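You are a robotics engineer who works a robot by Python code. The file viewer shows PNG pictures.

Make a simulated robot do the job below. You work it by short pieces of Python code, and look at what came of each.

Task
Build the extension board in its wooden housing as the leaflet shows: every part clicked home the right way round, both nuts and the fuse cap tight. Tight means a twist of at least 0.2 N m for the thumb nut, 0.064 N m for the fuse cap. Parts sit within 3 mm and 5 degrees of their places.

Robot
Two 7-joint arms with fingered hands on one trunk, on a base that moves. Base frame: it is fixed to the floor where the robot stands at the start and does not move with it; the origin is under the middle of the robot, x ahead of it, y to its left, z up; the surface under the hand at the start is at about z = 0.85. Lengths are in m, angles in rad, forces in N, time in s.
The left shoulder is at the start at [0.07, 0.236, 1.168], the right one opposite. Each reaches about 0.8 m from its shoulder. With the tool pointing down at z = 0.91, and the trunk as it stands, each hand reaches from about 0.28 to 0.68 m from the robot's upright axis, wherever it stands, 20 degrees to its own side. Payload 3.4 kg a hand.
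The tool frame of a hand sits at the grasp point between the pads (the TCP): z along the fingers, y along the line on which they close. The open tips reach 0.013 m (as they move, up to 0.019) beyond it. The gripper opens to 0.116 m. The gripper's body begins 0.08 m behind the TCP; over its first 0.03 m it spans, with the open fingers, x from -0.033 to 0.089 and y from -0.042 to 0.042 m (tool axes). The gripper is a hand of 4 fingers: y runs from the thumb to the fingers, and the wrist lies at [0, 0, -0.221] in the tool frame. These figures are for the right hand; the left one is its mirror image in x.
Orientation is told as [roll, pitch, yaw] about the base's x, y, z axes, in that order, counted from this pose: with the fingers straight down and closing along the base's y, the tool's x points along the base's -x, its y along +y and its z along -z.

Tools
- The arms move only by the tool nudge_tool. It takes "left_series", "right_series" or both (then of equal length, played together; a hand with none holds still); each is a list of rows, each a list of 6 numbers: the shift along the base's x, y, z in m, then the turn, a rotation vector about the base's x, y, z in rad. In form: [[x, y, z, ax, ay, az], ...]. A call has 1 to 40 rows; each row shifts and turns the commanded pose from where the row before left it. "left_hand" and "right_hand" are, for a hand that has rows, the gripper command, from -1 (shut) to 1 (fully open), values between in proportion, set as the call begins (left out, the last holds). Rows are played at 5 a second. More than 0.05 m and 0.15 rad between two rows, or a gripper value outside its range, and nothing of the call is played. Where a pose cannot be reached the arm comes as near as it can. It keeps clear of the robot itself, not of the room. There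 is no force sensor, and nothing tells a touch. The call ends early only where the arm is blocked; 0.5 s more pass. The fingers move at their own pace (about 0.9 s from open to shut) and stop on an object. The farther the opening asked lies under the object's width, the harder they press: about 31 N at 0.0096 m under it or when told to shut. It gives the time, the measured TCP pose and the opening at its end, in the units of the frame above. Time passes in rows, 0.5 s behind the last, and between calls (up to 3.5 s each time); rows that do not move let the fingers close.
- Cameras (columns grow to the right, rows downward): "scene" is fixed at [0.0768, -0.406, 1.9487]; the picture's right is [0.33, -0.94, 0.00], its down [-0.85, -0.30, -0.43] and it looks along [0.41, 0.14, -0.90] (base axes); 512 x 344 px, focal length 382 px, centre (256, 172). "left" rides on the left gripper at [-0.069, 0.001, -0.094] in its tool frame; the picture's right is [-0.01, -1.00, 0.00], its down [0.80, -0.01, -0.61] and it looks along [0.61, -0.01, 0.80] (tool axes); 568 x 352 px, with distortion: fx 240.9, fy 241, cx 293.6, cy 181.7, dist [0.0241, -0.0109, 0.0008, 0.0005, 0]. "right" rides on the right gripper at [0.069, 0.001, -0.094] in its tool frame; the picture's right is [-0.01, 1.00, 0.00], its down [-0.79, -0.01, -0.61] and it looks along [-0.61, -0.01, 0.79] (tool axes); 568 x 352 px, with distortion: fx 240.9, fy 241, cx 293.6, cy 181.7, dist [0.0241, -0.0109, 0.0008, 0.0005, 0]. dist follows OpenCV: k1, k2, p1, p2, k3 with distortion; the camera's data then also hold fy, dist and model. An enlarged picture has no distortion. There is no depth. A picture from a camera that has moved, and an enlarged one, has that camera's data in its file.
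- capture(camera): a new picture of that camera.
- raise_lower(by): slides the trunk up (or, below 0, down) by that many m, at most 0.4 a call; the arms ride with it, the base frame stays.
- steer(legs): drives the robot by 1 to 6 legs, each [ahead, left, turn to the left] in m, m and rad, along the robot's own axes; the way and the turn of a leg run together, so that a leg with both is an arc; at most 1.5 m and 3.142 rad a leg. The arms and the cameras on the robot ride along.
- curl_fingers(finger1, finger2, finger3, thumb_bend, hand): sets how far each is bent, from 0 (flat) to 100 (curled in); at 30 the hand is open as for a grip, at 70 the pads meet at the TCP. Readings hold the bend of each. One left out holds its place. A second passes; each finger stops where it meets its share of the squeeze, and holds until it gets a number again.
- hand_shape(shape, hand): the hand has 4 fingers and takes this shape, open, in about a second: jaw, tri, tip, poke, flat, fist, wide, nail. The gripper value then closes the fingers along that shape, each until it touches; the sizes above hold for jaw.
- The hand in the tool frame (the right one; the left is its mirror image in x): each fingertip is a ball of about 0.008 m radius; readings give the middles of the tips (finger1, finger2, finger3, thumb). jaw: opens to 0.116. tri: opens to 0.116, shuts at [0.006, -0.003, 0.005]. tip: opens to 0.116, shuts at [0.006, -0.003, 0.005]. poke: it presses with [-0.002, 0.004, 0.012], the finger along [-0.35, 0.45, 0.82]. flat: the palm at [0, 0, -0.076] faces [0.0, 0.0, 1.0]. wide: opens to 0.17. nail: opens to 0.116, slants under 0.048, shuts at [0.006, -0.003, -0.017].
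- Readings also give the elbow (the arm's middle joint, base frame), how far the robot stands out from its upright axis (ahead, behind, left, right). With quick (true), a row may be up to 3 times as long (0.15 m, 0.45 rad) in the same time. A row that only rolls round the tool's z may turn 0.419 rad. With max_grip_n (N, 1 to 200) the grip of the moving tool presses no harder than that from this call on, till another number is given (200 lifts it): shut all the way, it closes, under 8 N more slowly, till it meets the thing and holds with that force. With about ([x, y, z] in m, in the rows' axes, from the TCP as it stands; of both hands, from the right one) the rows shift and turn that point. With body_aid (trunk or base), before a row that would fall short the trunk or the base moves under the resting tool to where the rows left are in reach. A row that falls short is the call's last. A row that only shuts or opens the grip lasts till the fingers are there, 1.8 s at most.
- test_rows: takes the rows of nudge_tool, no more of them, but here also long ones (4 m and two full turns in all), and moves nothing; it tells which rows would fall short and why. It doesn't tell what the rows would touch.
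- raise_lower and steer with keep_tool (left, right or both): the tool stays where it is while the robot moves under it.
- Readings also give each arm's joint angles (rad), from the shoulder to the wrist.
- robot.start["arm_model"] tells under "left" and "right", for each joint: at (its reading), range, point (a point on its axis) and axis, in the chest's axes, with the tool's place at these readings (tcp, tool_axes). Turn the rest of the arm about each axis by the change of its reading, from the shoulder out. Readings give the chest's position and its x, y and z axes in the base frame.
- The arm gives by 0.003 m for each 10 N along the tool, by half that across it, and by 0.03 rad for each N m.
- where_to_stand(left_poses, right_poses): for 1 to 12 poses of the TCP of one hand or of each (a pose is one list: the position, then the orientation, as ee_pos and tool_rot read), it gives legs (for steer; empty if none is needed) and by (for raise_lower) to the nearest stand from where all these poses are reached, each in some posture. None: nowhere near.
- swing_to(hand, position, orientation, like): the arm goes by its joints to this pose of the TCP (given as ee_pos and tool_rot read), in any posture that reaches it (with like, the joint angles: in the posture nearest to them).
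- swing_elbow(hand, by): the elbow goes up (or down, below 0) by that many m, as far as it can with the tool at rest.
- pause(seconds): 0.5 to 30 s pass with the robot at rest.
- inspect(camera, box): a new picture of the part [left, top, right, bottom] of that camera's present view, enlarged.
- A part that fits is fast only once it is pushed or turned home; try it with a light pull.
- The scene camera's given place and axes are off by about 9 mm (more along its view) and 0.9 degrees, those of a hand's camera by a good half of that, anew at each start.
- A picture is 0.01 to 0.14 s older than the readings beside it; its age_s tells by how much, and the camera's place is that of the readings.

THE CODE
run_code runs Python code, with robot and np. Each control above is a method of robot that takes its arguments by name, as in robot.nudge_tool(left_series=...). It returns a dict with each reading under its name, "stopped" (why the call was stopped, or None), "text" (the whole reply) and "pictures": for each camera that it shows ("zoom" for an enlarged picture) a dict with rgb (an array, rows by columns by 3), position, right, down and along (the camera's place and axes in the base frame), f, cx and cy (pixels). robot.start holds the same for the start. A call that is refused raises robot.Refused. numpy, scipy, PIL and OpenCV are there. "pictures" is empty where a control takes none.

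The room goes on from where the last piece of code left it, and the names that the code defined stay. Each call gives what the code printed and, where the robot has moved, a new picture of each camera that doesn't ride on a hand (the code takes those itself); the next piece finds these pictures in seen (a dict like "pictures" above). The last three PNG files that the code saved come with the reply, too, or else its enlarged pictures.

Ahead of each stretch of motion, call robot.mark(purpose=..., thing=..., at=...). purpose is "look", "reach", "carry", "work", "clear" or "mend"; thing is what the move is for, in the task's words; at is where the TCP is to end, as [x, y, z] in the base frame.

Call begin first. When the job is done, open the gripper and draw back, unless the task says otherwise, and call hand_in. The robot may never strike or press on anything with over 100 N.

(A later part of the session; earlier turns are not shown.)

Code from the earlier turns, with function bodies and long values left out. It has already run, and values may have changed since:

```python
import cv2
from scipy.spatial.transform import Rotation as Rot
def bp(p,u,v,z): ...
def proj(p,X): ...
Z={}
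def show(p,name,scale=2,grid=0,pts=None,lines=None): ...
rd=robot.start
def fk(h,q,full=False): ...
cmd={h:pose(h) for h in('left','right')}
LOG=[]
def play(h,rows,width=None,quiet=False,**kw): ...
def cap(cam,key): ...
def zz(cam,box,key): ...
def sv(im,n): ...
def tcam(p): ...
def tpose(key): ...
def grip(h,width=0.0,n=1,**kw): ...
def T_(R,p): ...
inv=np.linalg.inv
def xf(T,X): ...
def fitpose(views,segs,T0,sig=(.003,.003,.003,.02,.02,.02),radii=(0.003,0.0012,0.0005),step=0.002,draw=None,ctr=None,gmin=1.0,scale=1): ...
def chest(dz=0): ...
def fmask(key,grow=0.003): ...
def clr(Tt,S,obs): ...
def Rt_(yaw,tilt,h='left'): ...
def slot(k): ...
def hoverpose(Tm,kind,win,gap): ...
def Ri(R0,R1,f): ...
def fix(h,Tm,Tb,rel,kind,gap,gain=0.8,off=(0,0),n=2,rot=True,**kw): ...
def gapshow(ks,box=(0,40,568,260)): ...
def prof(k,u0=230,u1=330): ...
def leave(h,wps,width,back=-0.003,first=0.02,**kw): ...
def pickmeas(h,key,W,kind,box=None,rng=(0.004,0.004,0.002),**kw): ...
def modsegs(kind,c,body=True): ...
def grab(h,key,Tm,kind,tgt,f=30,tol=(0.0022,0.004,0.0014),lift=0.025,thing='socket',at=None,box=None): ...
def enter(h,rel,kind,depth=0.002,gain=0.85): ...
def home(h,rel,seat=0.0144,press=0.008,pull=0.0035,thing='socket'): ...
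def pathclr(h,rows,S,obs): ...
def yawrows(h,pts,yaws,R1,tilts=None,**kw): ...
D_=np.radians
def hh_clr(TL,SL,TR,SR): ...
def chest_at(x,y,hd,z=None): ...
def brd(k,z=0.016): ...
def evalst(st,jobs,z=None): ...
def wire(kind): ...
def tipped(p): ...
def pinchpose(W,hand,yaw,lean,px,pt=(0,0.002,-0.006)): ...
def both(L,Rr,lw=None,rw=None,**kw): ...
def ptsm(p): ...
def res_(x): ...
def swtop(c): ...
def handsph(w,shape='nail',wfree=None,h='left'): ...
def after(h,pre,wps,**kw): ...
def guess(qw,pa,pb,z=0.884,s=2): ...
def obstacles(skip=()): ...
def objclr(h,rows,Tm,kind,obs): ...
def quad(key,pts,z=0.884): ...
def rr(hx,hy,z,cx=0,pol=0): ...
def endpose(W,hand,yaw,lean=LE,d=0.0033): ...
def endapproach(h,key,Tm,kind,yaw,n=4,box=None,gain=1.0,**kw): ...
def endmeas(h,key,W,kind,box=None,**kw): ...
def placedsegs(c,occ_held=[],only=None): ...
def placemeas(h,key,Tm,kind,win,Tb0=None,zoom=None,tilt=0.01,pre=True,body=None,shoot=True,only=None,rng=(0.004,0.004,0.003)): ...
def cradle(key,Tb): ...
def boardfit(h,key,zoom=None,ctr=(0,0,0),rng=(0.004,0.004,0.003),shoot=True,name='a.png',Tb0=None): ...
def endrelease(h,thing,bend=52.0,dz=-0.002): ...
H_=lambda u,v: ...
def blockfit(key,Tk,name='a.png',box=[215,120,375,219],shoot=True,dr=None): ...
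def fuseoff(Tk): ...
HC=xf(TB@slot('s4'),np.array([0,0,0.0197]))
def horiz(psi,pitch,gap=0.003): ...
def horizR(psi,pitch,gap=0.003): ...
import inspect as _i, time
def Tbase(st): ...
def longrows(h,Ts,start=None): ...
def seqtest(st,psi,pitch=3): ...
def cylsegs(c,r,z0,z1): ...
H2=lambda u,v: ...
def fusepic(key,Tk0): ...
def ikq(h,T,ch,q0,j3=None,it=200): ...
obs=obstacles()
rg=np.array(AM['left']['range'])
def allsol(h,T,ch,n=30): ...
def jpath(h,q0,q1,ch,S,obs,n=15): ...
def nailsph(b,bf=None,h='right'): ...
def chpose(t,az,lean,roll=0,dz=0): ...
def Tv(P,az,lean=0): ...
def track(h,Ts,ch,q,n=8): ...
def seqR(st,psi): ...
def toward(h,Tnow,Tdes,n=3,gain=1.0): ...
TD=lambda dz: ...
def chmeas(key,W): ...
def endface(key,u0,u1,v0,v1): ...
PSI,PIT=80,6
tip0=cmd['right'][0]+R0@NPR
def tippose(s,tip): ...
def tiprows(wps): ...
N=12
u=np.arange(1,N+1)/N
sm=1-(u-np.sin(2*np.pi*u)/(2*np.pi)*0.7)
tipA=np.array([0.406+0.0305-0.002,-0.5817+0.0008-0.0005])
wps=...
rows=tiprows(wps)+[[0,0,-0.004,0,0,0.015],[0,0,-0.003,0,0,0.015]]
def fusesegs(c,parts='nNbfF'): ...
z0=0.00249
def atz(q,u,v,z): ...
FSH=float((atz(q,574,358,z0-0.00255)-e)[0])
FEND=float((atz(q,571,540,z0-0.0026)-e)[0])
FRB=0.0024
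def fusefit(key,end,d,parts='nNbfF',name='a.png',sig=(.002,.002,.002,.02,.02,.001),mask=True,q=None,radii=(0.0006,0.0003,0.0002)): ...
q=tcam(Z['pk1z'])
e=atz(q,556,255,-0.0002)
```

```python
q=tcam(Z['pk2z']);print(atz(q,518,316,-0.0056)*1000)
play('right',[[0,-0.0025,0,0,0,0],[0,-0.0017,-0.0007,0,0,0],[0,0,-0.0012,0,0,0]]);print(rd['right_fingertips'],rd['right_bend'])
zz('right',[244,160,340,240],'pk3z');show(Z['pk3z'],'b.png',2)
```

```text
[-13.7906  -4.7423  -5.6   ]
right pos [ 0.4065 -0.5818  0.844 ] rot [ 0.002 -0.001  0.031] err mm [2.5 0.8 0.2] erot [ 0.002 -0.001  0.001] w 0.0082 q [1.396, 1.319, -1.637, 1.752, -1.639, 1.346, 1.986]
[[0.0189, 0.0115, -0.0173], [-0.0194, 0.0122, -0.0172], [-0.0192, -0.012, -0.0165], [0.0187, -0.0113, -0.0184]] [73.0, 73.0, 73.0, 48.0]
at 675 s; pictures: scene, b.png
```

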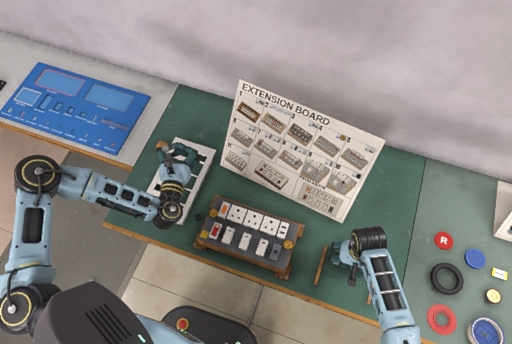

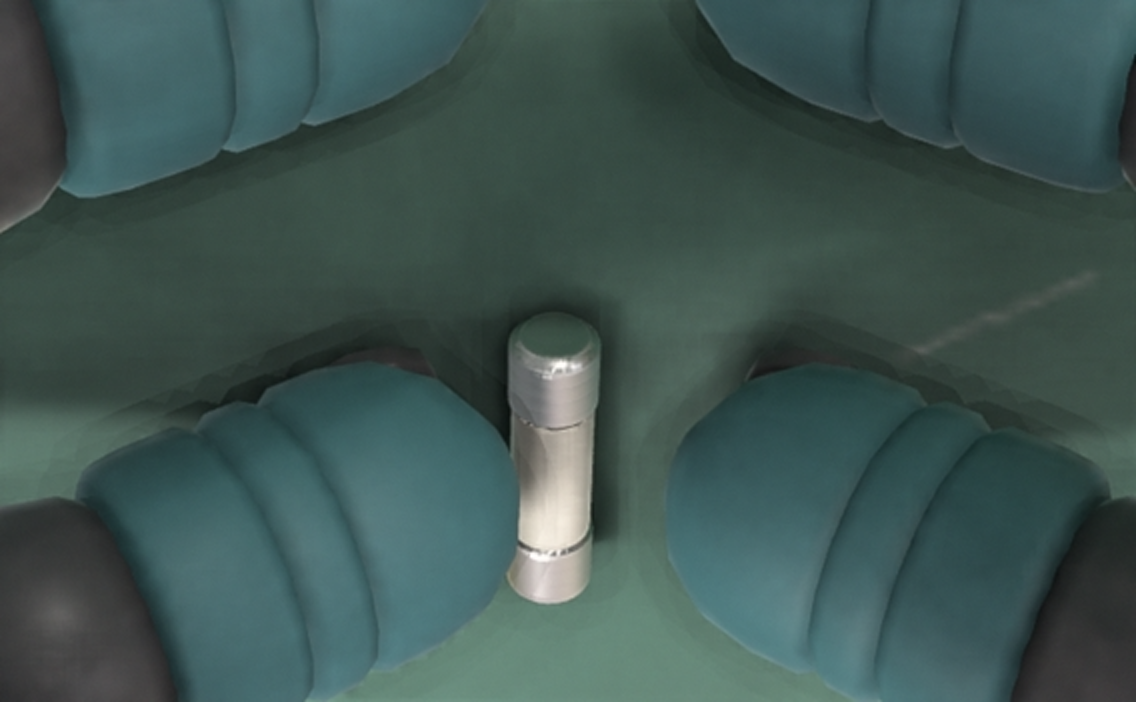

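```python
play('right',[[-0.0003,-0.0021,0,0,0,0],[0,0,-0.0004,0,0,0]]);print(rd['right_fingertips'],rd['right_bend'])
zz('right',[244,160,340,240],'pk4z');show(Z['pk4z'],'b.png',2)
a=Z['pk1z']['rgb'].astype(int);b=Z['pk4z']['rgb'].astype(int)
sv(np.clip(128+(b-a)*3,0,255).astype(np.uint8),'c.png')
```

```text
right pos [ 0.4037 -0.5858  0.8413] rot [ 0.002 -0.001  0.031] err mm [ 0.  -1.1 -2.1] erot [ 0.002 -0.001  0.001] w 0.0082 q [1.395, 1.325, -1.635, 1.742, -1.637, 1.344, 1.972]
[[0.0189, 0.0115, -0.0173], [-0.0194, 0.0122, -0.0172], [-0.0192, -0.012, -0.0165], [0.0187, -0.0113, -0.0184]] [73.0, 73.0, 73.0, 48.0]
at 676 s; pictures: scene, b.png, c.png
```

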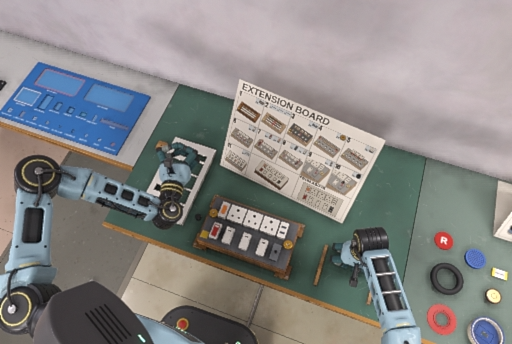

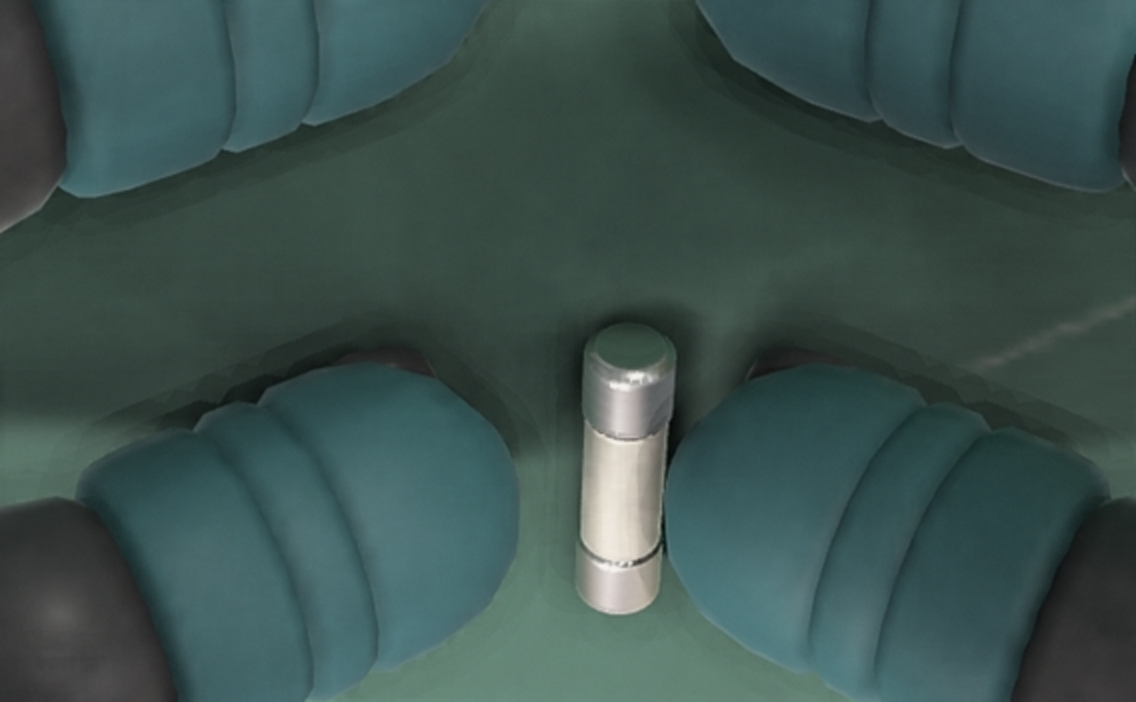

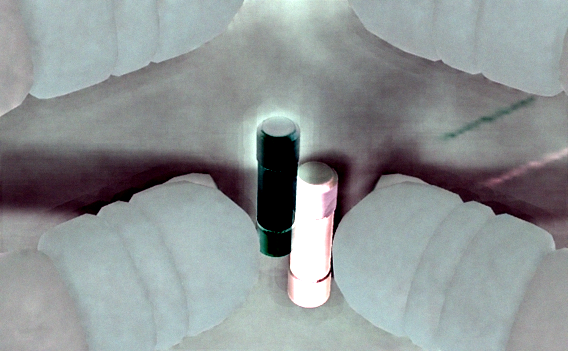

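```python
for key,(u,v),z in(('pk1z',(556,255),-0.0002),('pk2z',(518,316),-0.0056),('pk3z',(555,336),-0.0073),('pk4z',(631,347),-0.008)):
    q=tcam(Z[key]);e=atz(q,u,v,z)
    Tf=fusefit(key,e,(-1,-0.02 if key=='pk4z' else 0,0),sig=(.006,.006,.006,.03,.001,.001),radii=(0.0004,0.0002,0.0002))
for r in LOG[-5:]: print(r['time'],r['right_ee_pos'],r['right_joint angles'],r['chest position'])
for key in('ch10z','pk1z','pk2z','pk3z','pk4z'): print(key,np.round(tpose(key)[0],4))
```

```text
fit n=80 med=0.084mm inl=0.91 dx=[-0.3  0.  -0.2  0.8 -0.5 -0. ]
  near end [-13.45  -2.86  -0.21] axis [-1.    -0.001  0.001] far end [-33.45  -2.87  -0.2 ]
  fit n=48 med=0.060mm inl=0.92 dx=[-0.3 -2.   1.9 -4.4 -0.3 -0. ]
  near end [-15.71  -5.09  -3.6 ] axis [-1.    -0.    -0.004] far end [-35.71  -5.09  -3.69]
  fit n=61 med=0.074mm inl=0.92 dx=[ -0.3  -2.    2.2 -19.3  -0.4   0. ]
  near end [-16.08  -2.92  -5.07] axis [-1.    -0.    -0.019] far end [-36.08  -2.93  -5.46]
  fit n=71 med=0.031mm inl=1.00 dx=[-0.3  2.7 -2.6 21.9 -0.5 -0. ]
  near end [-11.48   1.53 -10.89] axis [-1.    -0.02   0.022] far end [-31.47   1.12 -10.45]
669.5 [0.4034, -0.5223, 0.8927] [1.038, 1.222, -1.524, 1.119, -0.246, 1.541, 2.468] [-0.0416, -0.192, 1.1438]
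672.8 [0.4053, -0.5809, 0.8509] [1.414, 1.328, -1.632, 1.763, -1.634, 1.367, 1.99] [-0.0407, -0.1921, 1.1428]
673.7 [0.4049, -0.5802, 0.8457] [1.4, 1.318, -1.635, 1.758, -1.639, 1.349, 1.993] [-0.0407, -0.192, 1.1428]
674.7 [0.4065, -0.5818, 0.844] [1.396, 1.319, -1.637, 1.752, -1.639, 1.346, 1.986] [-0.0407, -0.192, 1.1428]
675.6 [0.4037, -0.5858, 0.8413] [1.395, 1.325, -1.635, 1.742, -1.637, 1.344, 1.972] [-0.0407, -0.192, 1.1428]
ch10z [ 0.4071 -0.5831  0.8449]
pk1z [ 0.4047 -0.5825  0.8517]
pk2z [ 0.4052 -0.5796  0.8457]
pk3z [ 0.4061 -0.5823  0.8429]
pk4z [ 0.4052 -0.5869  0.8433]
at 676 s; pictures: a.png
```

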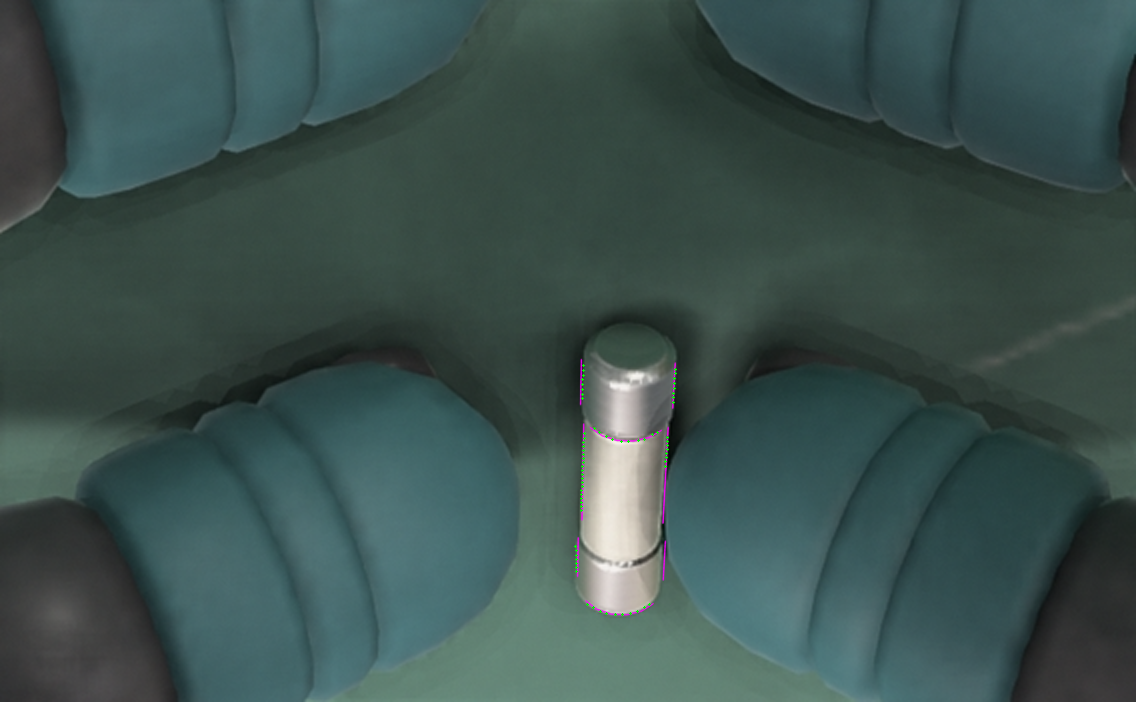

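```python
def fkw(h,r):
    p,R=fk(h,np.array(r[h+'_joint angles']));cR=np.array(r['chest axes']).T;return np.array(r['chest position'])+cR@p,cR@R
for r in LOG[-9:]:
    p,R=fkw('right',r);print(r['time'],np.round(p*1000,1),np.round((p+R@[-0.019,0,-0.005])*1000,1),r['right_ee_pos'],r['chest position'])
```

```text
657.7 [ 351.5 -313.4  926.3] [ 370.8 -313.8  922.3] [0.3549, -0.3149, 0.9258] [-0.0414, -0.1903, 1.1533]
661.7 [ 403.9 -583.   865.9] [ 422.9 -582.9  870.9] [0.4075, -0.5853, 0.8642] [-0.0415, -0.1918, 1.1438]
663.4 [ 404.8 -583.2  846.6] [ 423.7 -583.2  851.7] [0.407, -0.5834, 0.8438] [-0.0419, -0.1916, 1.1438]
663.7 [ 404.6 -582.7  845.8] [ 423.6 -582.6  850.9] [0.407, -0.5835, 0.8437] [-0.0417, -0.1916, 1.1438]
669.5 [ 399.8 -521.   894.5] [ 403.3 -531.   877.9] [0.4034, -0.5223, 0.8927] [-0.0416, -0.192, 1.1438]
672.8 [ 403.5 -582.   853. ] [ 422.5 -581.4  858.1] [0.4053, -0.5809, 0.8509] [-0.0407, -0.1921, 1.1428]
673.7 [ 404.5 -579.   846.5] [ 423.5 -578.3  851.6] [0.4049, -0.5802, 0.8457] [-0.0407, -0.192, 1.1428]
674.7 [ 403.9 -581.3  844.3] [ 422.9 -580.7  849.4] [0.4065, -0.5818, 0.844] [-0.0407, -0.192, 1.1428]
675.6 [ 404.6 -586.5  844.7] [ 423.5 -585.9  849.8] [0.4037, -0.5858, 0.8413] [-0.0407, -0.192, 1.1428]
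at 676 s; pictures: none, as the robot has not moved
```

```python
play('right',[[0,0.0005,-0.0012,0,0,0]]);print(rd['right_fingertips'],rd['right_bend'],np.round(fkw('right',rd)[0]*1000,1))
zz('right',[244,160,340,240],'pk5z');show(Z['pk5z'],'b.png',2)
a=Z['pk4z']['rgb'].astype(int);b=Z['pk5z']['rgb'].astype(int)
sv(np.clip(128+(b-a)*3,0,255).astype(np.uint8),'c.png')
```

```text
right pos [ 0.404  -0.5863  0.8414] rot [ 0.    -0.001  0.031] err mm [ 0.3 -2.1 -0.8] erot [ 0.    -0.001  0.001] w 0.0083 q [1.393, 1.323, -1.637, 1.742, -1.639, 1.34, 1.974]
[[0.0195, 0.0131, -0.0173], [-0.0193, 0.0119, -0.0181], [-0.0192, -0.012, -0.0165], [0.0187, -0.0113, -0.0184]] [73.0, 73.0, 73.0, 48.0] [ 404.5 -585.8  843.3]
at 676 s; pictures: scene, b.png, c.png
```

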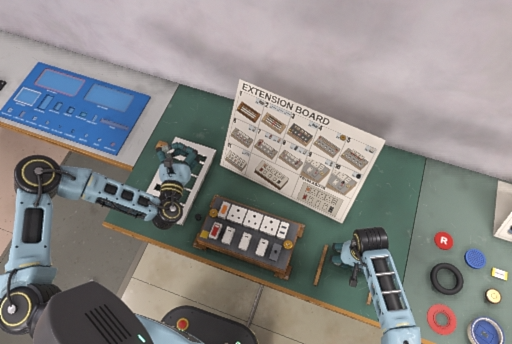

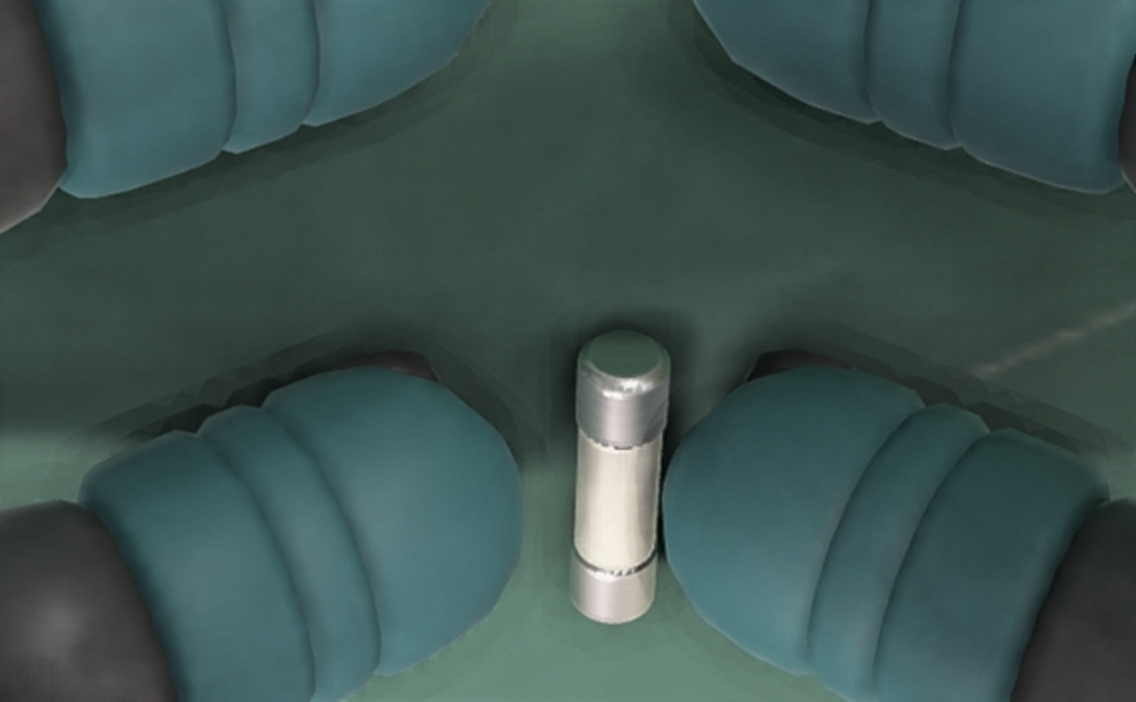

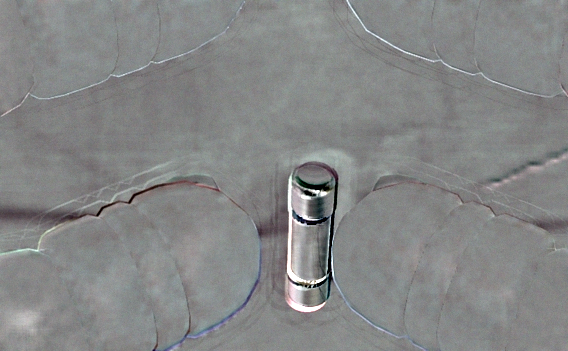

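```python
grip('right',0.0,max_grip_n=5);print(rd['right_fingertips'],rd['right_bend'])
zz('right',[264,180,324,230],'pk6z');show(Z['pk6z'],'a.png',2)
robot.mark(purpose='mend',thing='fuse',at=[0.404,-0.586,0.854])
play('right',[[0,0,0.004,0,0,0],[0,0,0.008,0,0,0]]);print(rd['right_fingertips'],rd['right_bend'])
zz('right',[264,180,324,230],'pk7z');show(Z['pk7z'],'b.png',2)
```

```text
right pos [ 0.4035 -0.5861  0.8414] rot [ 0.002 -0.001  0.031] err mm [-0.2 -1.9 -0.8] erot [ 0.002 -0.001  0.001] w 0.0003 q [1.391, 1.325, -1.637, 1.744, -1.639, 1.339, 1.976]
[[0.0194, 0.0064, -0.0177], [-0.0191, 0.0064, -0.018], [-0.0183, -0.0063, -0.0177], [0.0187, -0.006, -0.0175]] [76.0, 76.0, 76.0, 55.0]
right pos [ 0.4066 -0.586   0.8528] rot [ 0.002 -0.001  0.031] err mm [ 2.9 -1.8 -1.4] erot [ 0.002 -0.001  0.001] w 0.0003 q [1.408, 1.33, -1.62, 1.752, -1.628, 1.372, 1.974]
[[0.0194, 0.0064, -0.0177], [-0.0191, 0.0064, -0.018], [-0.0183, -0.0063, -0.0177], [0.0187, -0.006, -0.0175]] [76.0, 76.0, 76.0, 55.0]
at 678 s; pictures: scene, a.png, b.png
```

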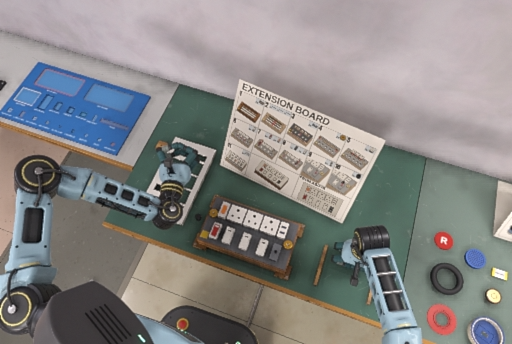

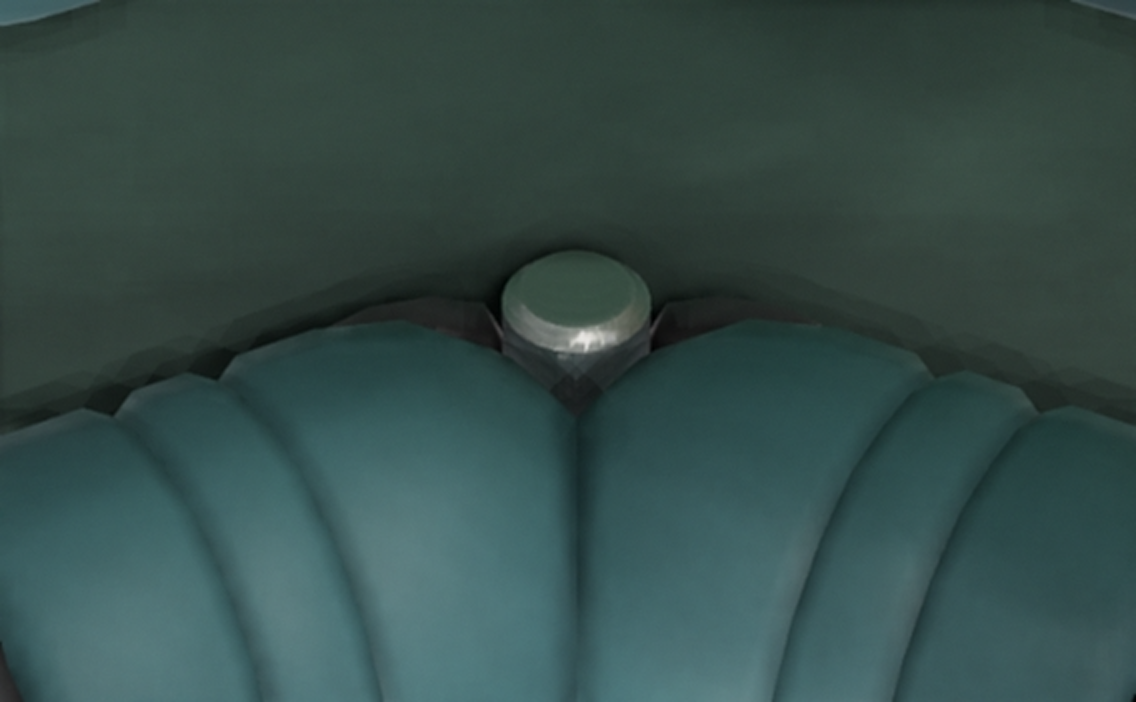

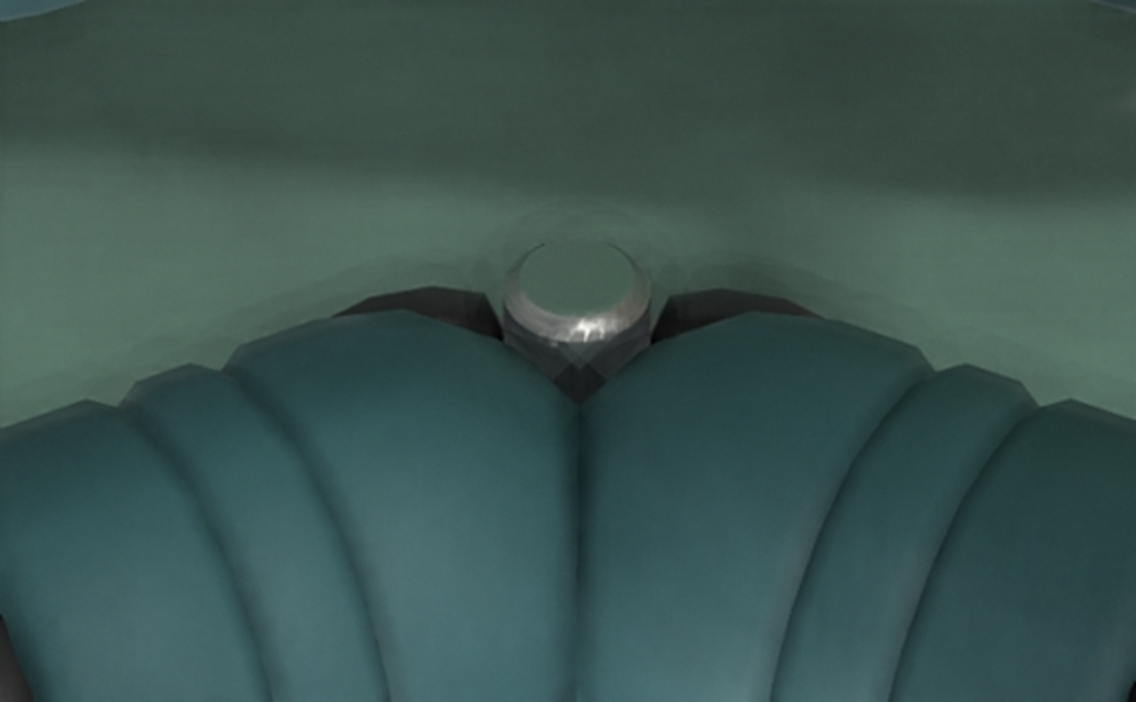

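```python
NPR=np.array([-0.0335,-0.0005,-0.0085]);SR=nailsph(0.0063,0.0062)
R0=cmd['right'][1];R1=horizR(PSI,PIT)[:3,:3];rv=Rot.from_matrix(R1@R0.T).as_rotvec();tip0=cmd['right'][0]+R0@NPR;print(tip0)
tipat=lambda s:[*(tip0[:2]+s*(np.array([0.40,-0.535])-tip0[:2])),min(tip0[2]+0.01*s,0.866)]
robot.mark(purpose='carry',thing='fuse',at=[float(x) for x in tippose(0.85,tipat(0.85))[:3,3]])
ims=[Z['pk7z']['rgb']]
for i,(s0,s1,N) in enumerate(((0,0.4,12),(0.4,0.85,13))):
    u=np.arange(1,N+1)/N;sm=s0+(s1-s0)*(u-np.sin(2*np.pi*u)/(2*np.pi)*0.7)
    rows=tiprows([(s,tipat(s)) for s in sm]);print(np.linalg.norm(np.array(rows)[:,3:],axis=1).max(),pathclr('right',rows,SR,obs))
    play('right',rows);print(rd['time'],rd['right_fingertips'])
    ims.append(zz('right',[264,180,324,230],'tq%dz'%i)['rgb'])
    f=np.array(rd['right_fingertips'])
    if f[1,1]-f[2,1]<0.0108: print('pinch closed further');break
sv(cv2.resize(np.vstack([im[60:260,150:420] for im in ims]),None,fx=2,fy=2,interpolation=cv2.INTER_CUBIC),'b.png')
```

```text
[ 0.4372 -0.5837  0.8627]
0.12041035379887234 {'table': 11.1, 'bat1': 16.1, 'bat2': 14.4}
right pos [ 0.3961 -0.5475  0.8737] rot [ 0.402  0.524 -0.445] err mm [ 1.7 -0.9 -2.4] erot [0.002 0.    0.002] w 0.0003 q [1.33, 1.197, -1.581, 1.292, -0.963, 1.562, 2.145]
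681.9 [[0.0194, 0.0064, -0.0177], [-0.0191, 0.0064, -0.018], [-0.0183, -0.0063, -0.0177], [0.0187, -0.006, -0.0175]]
0.12689683470095117 {'table': 16.2, 'bat1': 20.1, 'bat2': 21.9}
right pos [ 0.4024 -0.5256  0.8937] rot [ 0.559  1.241 -0.978] err mm [ 2.4 -0.5 -1.8] erot [-0.002 -0.001  0.004] w 0.0003 q [1.054, 1.206, -1.548, 1.082, -0.237, 1.569, 2.457]
684.9 [[0.0194, 0.0064, -0.0177], [-0.0186, 0.0051, -0.0198], [-0.0192, -0.0056, -0.0184], [0.0187, -0.006, -0.0175]]
pinch closed further
at 685 s; pictures: scene, b.png
```

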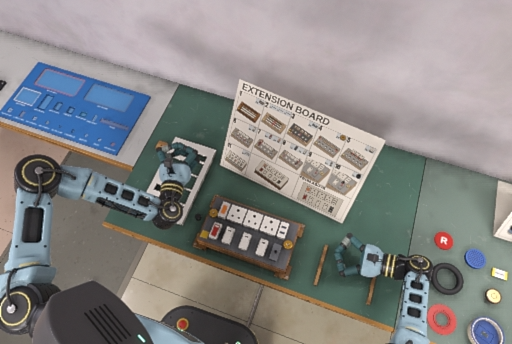

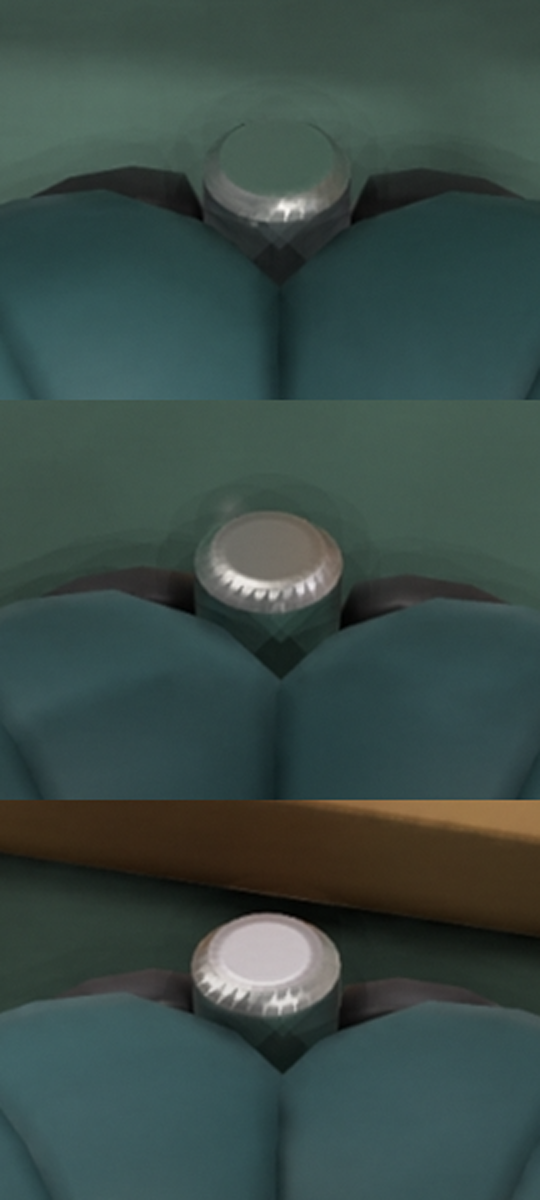

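```python
zz('right',[264,180,324,230],'tq2z');ims.append(Z['tq2z']['rgb']);sv(cv2.resize(np.vstack([im[60:260,150:420] for im in ims[2:]]),None,fx=2,fy=2,interpolation=cv2.INTER_CUBIC),'b.png')
NPR=np.array([-0.0335,-0.0008,-0.008])
TI=horizR(PSI,PIT,0.0);SRw=xf(TI,SR[:,:3]);SL=nailsph(0.005,0.005,'left')
pl=cap('left','tmp');qc=tcam(pl);chn=chest();qL=np.array(rd['left_joint angles'])
def segdist(a,b,P): 
    d=b-a;t=np.clip((P-a)@d/(d@d),0,1);return np.linalg.norm(a+t[:,None]*d-P,axis=1)
cands=[];rs=np.random.default_rng(1);t0=time.time()
while time.time()-t0<25 and len(cands)<400:
    az,el,D=rs.uniform(135,168),rs.uniform(22,36),rs.uniform(0.13,0.2)
    cp=HC+D*np.array([np.cos(D_(el))*np.cos(D_(az)),np.cos(D_(el))*np.sin(D_(az)),np.sin(D_(el))])
    R=Rot.from_rotvec([*rs.normal(0,0.4,2),0]).as_matrix()@Rt_(D_(az+rs.uniform(-60,60)),0,'left');T=T_(R,cp-R@qc['position'])
    X=xf(inv(T),np.array([HC,HC+[0,0,0.025]]));uv=proj(qc,X)
    if ((X-qc['position'])@qc['along']).min()<0.05 or np.abs(uv[:,0]-293).max()>215 or uv[:,1].min()<40 or uv[:,1].max()>285: continue
    if min((segdist(qc['position'],x,SL[:-2,:3])-SL[:-2,3]).min() for x in X)<0.008: continue
    c=min(clr(T,SL,obs).values())
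    if c<20: continue
    hh=hh_clr(T,SL,TI,SR)[0]
    if hh<25: continue
    q,e,pts=ikq('left',T,chn,[1.6,0.6,-2.0,2.0,1.2,-1.5,-1.5],it=40);m=np.minimum(q-rg[:,0],rg[:,1]-q).min()
    if e>0.001 or m<0.2 or pts[5][0]<0.2: continue
    cands.append((D,az,el,c,hh,np.round(q,2),np.round(pts[5],2),np.round(uv[0]),T))
print(len(cands))
for cnd in sorted(cands,key=lambda c:c[0]+0.0006*abs(c[1]-160)+0.012*np.abs(c[5]-qL).sum())[:12]: print(round(cnd[0],3),round(cnd[1]),round(cnd[2]),*cnd[3:8],np.round(cnd[8][:3,3],3),np.round(cnd[8][:3,2],2))
```

```text
117
0.144 147 34 30.2 26.8 [ 1.44  0.17 -1.58  2.07  0.71 -1.41  0.71] [ 0.23 -0.23  1.12] [256.  44.] [ 0.356 -0.32   0.961] [ 0.58 -0.4  -0.71]
0.159 144 28 36.5 31.2 [ 1.44  0.18 -1.59  2.14  0.66 -1.44  0.58] [ 0.21 -0.22  1.12] [238.  62.] [ 0.343 -0.313  0.963] [ 0.6  -0.41 -0.69]
0.157 141 27 23.7 36.5 [ 1.48  0.17 -1.6   2.09  0.84 -1.53  0.7 ] [ 0.22 -0.23  1.12] [160.  47.] [ 0.346 -0.285  0.945] [ 0.55 -0.25 -0.8 ]
0.158 143 30 32.4 32.1 [ 1.46  0.21 -1.58  2.1   0.81 -1.41  0.67] [ 0.23 -0.22  1.12] [212.  63.] [ 0.345 -0.302  0.951] [ 0.52 -0.37 -0.77]
0.158 139 35 42.1 26.9 [ 1.52  0.19 -1.56  2.02  0.93 -1.24  0.25] [ 0.25 -0.23  1.14] [272.  78.] [ 0.35  -0.335  0.972] [ 0.44 -0.48 -0.76]
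0.159 138 28 27.9 27.7 [ 1.51  0.18 -1.59  2.05  0.9  -1.41  0.42] [ 0.24 -0.23  1.13] [191.  81.] [ 0.35  -0.301  0.95 ] [ 0.5  -0.32 -0.81]
0.162 152 31 34.0 27.3 [ 1.45  0.17 -1.58  2.1   0.81 -1.42  0.82] [ 0.22 -0.23  1.12] [237.  91.] [ 0.328 -0.315  0.95 ] [ 0.5  -0.39 -0.78]
0.16 152 25 33.2 27.7 [ 1.52 -0.06 -1.6   1.92  1.   -1.81  0.73] [ 0.2  -0.29  1.13] [116.  90.] [ 0.324 -0.282  0.943] [ 0.55  0.02 -0.84]
0.162 151 33 34.2 26.9 [ 1.36  0.25 -1.55  2.15  0.64 -1.22  0.7 ] [ 0.23 -0.21  1.11] [304.  99.] [ 0.334 -0.338  0.967] [ 0.49 -0.58 -0.65]
0.163 148 32 38.6 32.6 [ 1.37  0.25 -1.56  2.17  0.58 -1.27  0.62] [ 0.22 -0.21  1.11] [305.  76.] [ 0.337 -0.334  0.975] [ 0.54 -0.57 -0.62]
0.159 154 32 39.4 31.4 [ 1.55 -0.04 -1.57  1.89  1.11 -1.78  0.88] [ 0.22 -0.29  1.14] [113.  57.] [ 0.321 -0.279  0.948] [ 0.47  0.03 -0.88]
0.163 141 30 43.1 26.2 [ 1.5   0.18 -1.57  2.09  0.8  -1.32  0.31] [ 0.23 -0.23  1.13] [264.  80.] [ 0.342 -0.329  0.971] [ 0.52 -0.46 -0.72]
at 685 s; pictures: b.png
```

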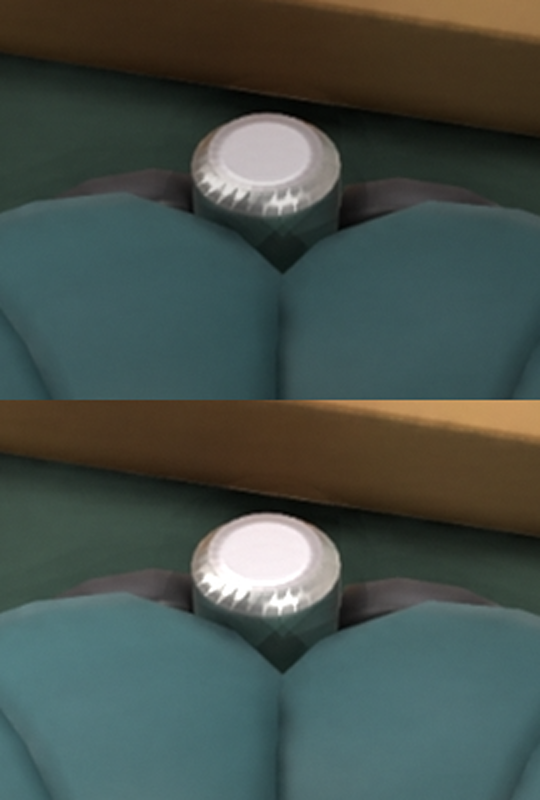

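```python
best=[c for c in cands if abs(c[0]-0.163)<0.001 and round(c[1])==148][0];TO=best[8];qO=ikq('left',TO,chn,best[5])[0]
def jrows(h,q0,q1,T1,N,lift=0.0):
    cp,cR=chest();p,R=cmd[h];rows=[];F=lambda q:(lambda a:T_(cR@a[1],cp+cR@a[0]))(fk(h,q))
    E0=T_(R,p)[:3,3]-F(q0)[:3,3];u=np.arange(1,N+1)/N;Ts=[]
    for s in u-np.sin(2*np.pi*u)/(2*np.pi)*0.8:
        T=F(q0+s*(q1-q0));T[:3,3]+=E0*(1-s)+[0,0,lift*np.sin(np.pi*s)]
        if s>0.9999: T=T1
        rows.append([float(x) for x in np.r_[T[:3,3]-p,Rot.from_matrix(T[:3,:3]@R.T).as_rotvec()]]);p,R=T[:3,3],T[:3,:3];Ts.append(T)
    return rows,Ts
N=20
Lr,LT=jrows('left',qL,qO,TO,N,0.0)
HC=np.array([0.3475,-0.378,0.917])
from scipy.interpolate import CubicSpline
tp=np.array([tipat(0.85),(0.395,-0.515,0.905),(0.368,-0.44,0.929),HC+[0,0,0.008]]);dd=np.r_[0,np.cumsum(np.linalg.norm(np.diff(tp,axis=0),axis=1))];cs=CubicSpline(dd/dd[-1],tp)
u=np.arange(1,N+1)/N;sm=u-np.sin(2*np.pi*u)/(2*np.pi)*0.9
wps=[(0.85+0.15*min(1,s/0.6),cs(s)) for s in sm];Rr=tiprows(wps)
print(np.linalg.norm(np.array(Lr)[:,3:],axis=1).max(),np.linalg.norm(np.array(Lr)[:,:3],axis=1).max(),np.linalg.norm(np.array(Rr)[:,:3],axis=1).max())
print(pathclr('left',Lr,SL,obs),pathclr('right',Rr,SR,obs),[hh_clr(LT[i],SL,tippose(*wps[i]),SR)[0] for i in range(N)])
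print([np.round(T[:3,3],2).tolist() for T in LT[::3]]);print([np.round(w[1],3).tolist() for w in wps[::2]])
print(robot.test_rows(left_series=Lr,right_series=Rr)['text'])
```

```text
0.3410299848917163 0.034665731822208265 0.018515174261996812
{'b2': 22.3, 'b1': 1.4, 's2': 15.7, 's2_top': 13.9, 's1': 4.0, 's1_top': 2.8, 'b0': -4.1, 'b0_top': -3.1, 's0': 11.1, 's0_top': 12.8, 'nutL': 1.8, 'plate': 9.8} {'s4': 20.7, 's4_top': 16.5, 'table': 19.8, 'bat1': 20.4, 'bat2': 22.5} [np.float64(391.0), np.float64(387.7), np.float64(382.4), np.float64(374.4), np.float64(363.0), np.float64(348.0), np.float64(329.5), np.float64(308.2), np.float64(282.3), np.float64(236.1), np.float64(180.5), np.float64(131.1), np.float64(92.1), np.float64(65.9), np.float64(52.0), np.float64(38.4), np.float64(33.3), np.float64(32.5), np.float64(31.3), np.float64(30.1)]
[[0.54, -0.03, 0.99], [0.53, -0.05, 0.98], [0.51, -0.11, 0.97], [0.47, -0.19, 0.95], [0.41, -0.27, 0.95], [0.36, -0.31, 0.96], [0.34, -0.33, 0.97]]
[[0.405, -0.542, 0.867], [0.405, -0.54, 0.873], [0.402, -0.533, 0.886], [0.396, -0.517, 0.903], [0.386, -0.489, 0.919], [0.373, -0.454, 0.928], [0.362, -0.421, 0.929], [0.353, -0.397, 0.928], [0.349, -0.384, 0.926], [0.348, -0.379, 0.925]]
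every row is in reach
left fingertips at the last pose, as now bent (base frame): [[0.315, -0.335, 0.978], [0.346, -0.321, 0.994], [0.347, -0.315, 0.989], [0.315, -0.327, 0.972]]
right fingertips at the last pose, as now bent (base frame): [[0.355, -0.384, 0.977], [0.354, -0.389, 0.939], [0.344, -0.386, 0.939], [0.344, -0.382, 0.977]]
at 685 s; pictures: scene
```

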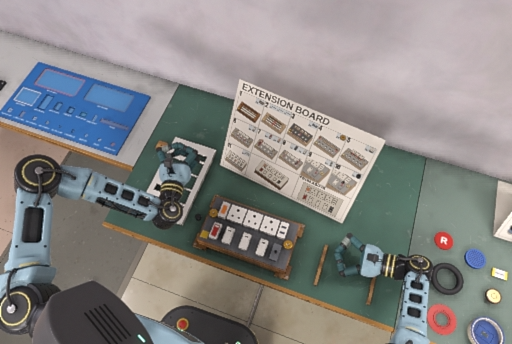

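```python
N=22
Lr,LT=jrows('left',qL,qO,TO,N,0.06)
u=np.arange(1,N+1)/N;sm=u-np.sin(2*np.pi*u)/(2*np.pi)*0.9
wps=[(0.85+0.15*min(1,s/0.6),cs(s)) for s in sm];Rr=tiprows(wps)
cl=[min(clr(T,SL,obs).values()) for T in LT];hh=[hh_clr(LT[i],SL,tippose(*wps[i]),SR)[0] for i in range(N)];print(cl,min(hh))
t=robot.test_rows(left_series=Lr,right_series=Rr)['text'].split('\n')[0];print(t)
assert min(cl)>33 and min(hh)>25 and 'every row' in t
robot.mark(purpose='carry',thing='fuse',at=[float(x) for x in tippose(*wps[-1])[:3,3]])
both(Lr,Rr,quick=True);print(rd['time'],rd['right_fingertips'],rd['chest position'])
zz('right',[264,180,324,230],'tq3z');ims.append(Z['tq3z']['rgb']);sv(cv2.resize(np.vstack([im[60:260,150:420] for im in ims[3:]]),None,fx=2,fy=2,interpolation=cv2.INTER_CUBIC),'c.png')
p=cap('left','ob0');show(p,'a.png',2);p=cap('right','in0');show(p,'b.png',2)
```

```text
[76.4, 78.0, 80.5, 84.4, 90.2, 95.4, 94.3, 75.5, 64.1, 55.7, 53.6, 56.0, 59.6, 65.6, 59.1, 53.0, 43.4, 39.1, 36.8, 36.3, 37.2, 38.6] 30.1
every row is in reach
left pos [ 0.3366 -0.334   0.9731] rot [ 0.82   0.436 -2.759] err mm [-0.8 -0.3 -1.6] erot [ 0.    -0.004 -0.001] w 0.0003 q [0.595, 0.058, -1.091, 2.185, 0.208, -1.55, -0.04]
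right pos [ 0.3519 -0.3674  0.9562] rot [ 0.019  1.469 -1.727] err mm [ 1.6 -0.5 -1.3] erot [ 0.003 -0.002 -0.001] w 0.0003 q [0.972, 1.494, -1.527, 1.974, 0.021, 0.894, 2.59]
690.0 [[0.0194, 0.0064, -0.0177], [-0.0186, 0.0051, -0.0198], [-0.0192, -0.0056, -0.0184], [0.0187, -0.006, -0.0175]] [-0.0417, -0.193, 1.1464]
at 690 s; pictures: scene, c.png, a.png, b.png
```

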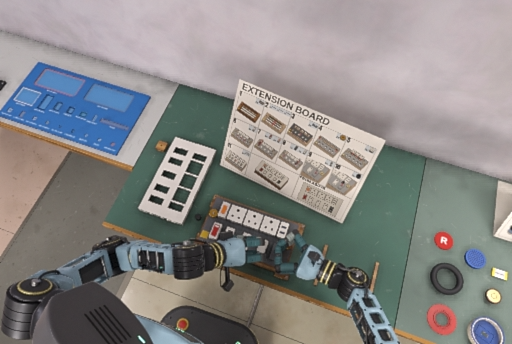

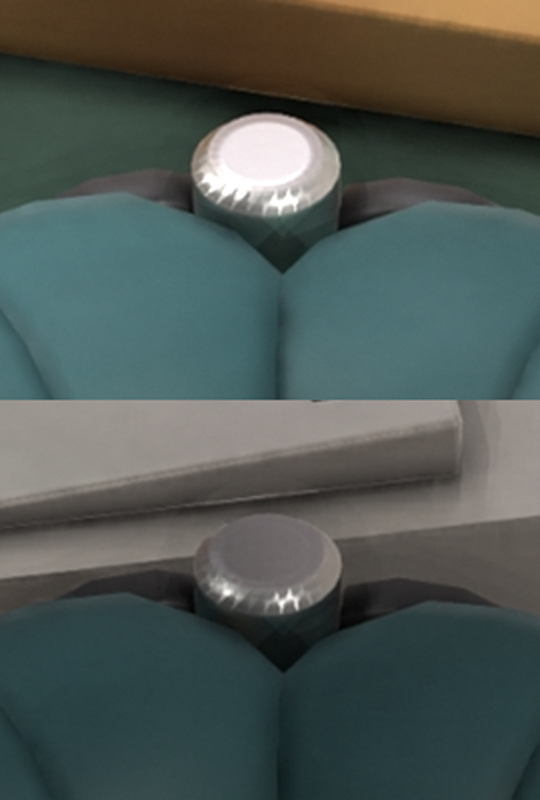

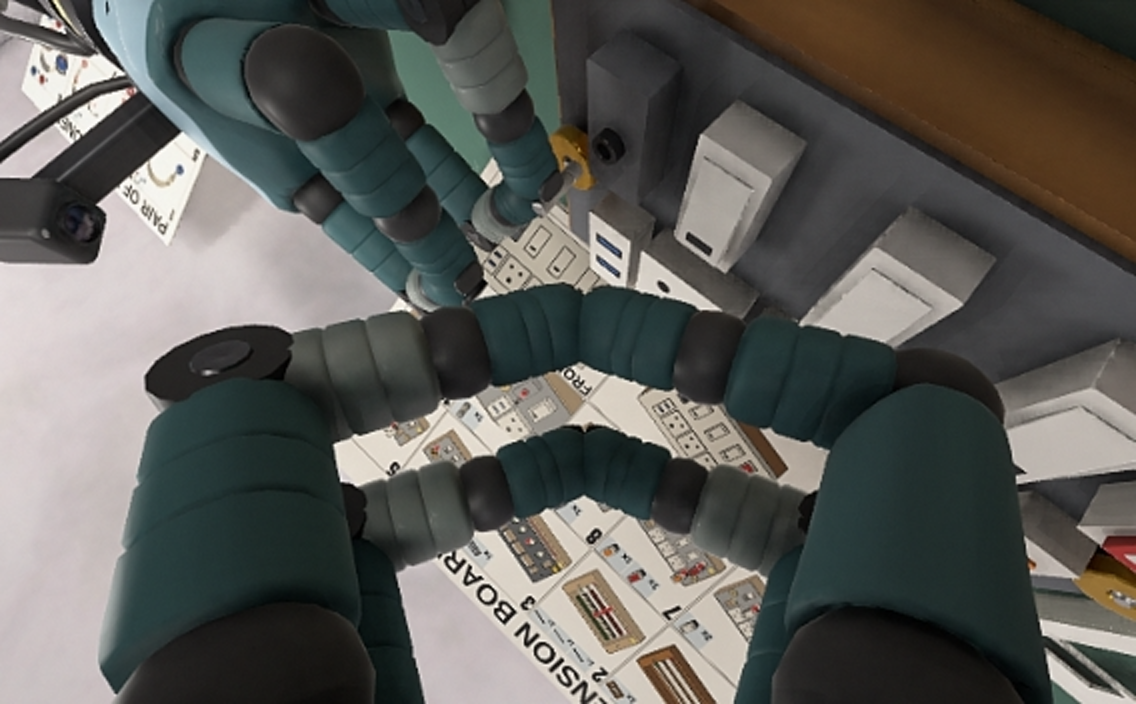

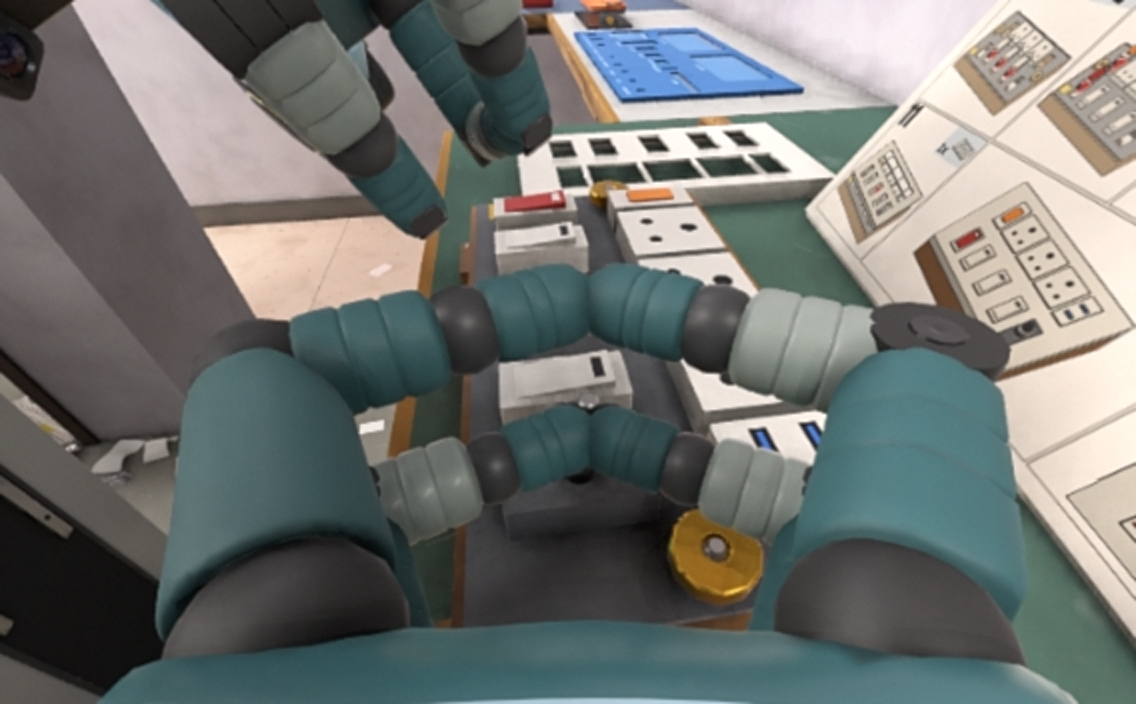

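```python
zz('left',[245,55,341,114],'ob0z');show(Z['ob0z'],'c.png',2)
TbL=boardfit('left','obb',zoom=[270,0,530,170],ctr=(-0.033,-0.07,0.015),rng=(0.006,0.006,0.005),name='a.png')
TbR=boardfit('right','inb',zoom=[200,85,420,310],ctr=(-0.033,-0.07,0.015),rng=(0.006,0.006,0.005),name='b.png')
```

```text
search 1.89 [ 0.8 -3.2  0.2] 0
  fit n=346 med=0.026mm inl=0.90 dx=[-0.4  0.1  0.1 -0.9  2.9 -2.9]
  board [ 383.08 -291.11  896.76] rv [ -0.9   3.  -23.7]
  search 1.91 [-0.4 -1.6  0.6] 0
  fit n=497 med=0.077mm inl=0.83 dx=[ 0.4 -0.1  0.1  0.8  1.4  2.6]
  board [ 382.31 -289.53  897.36] rv [  0.8   1.4 -18.2]
at 690 s; pictures: c.png, a.png, b.png
```

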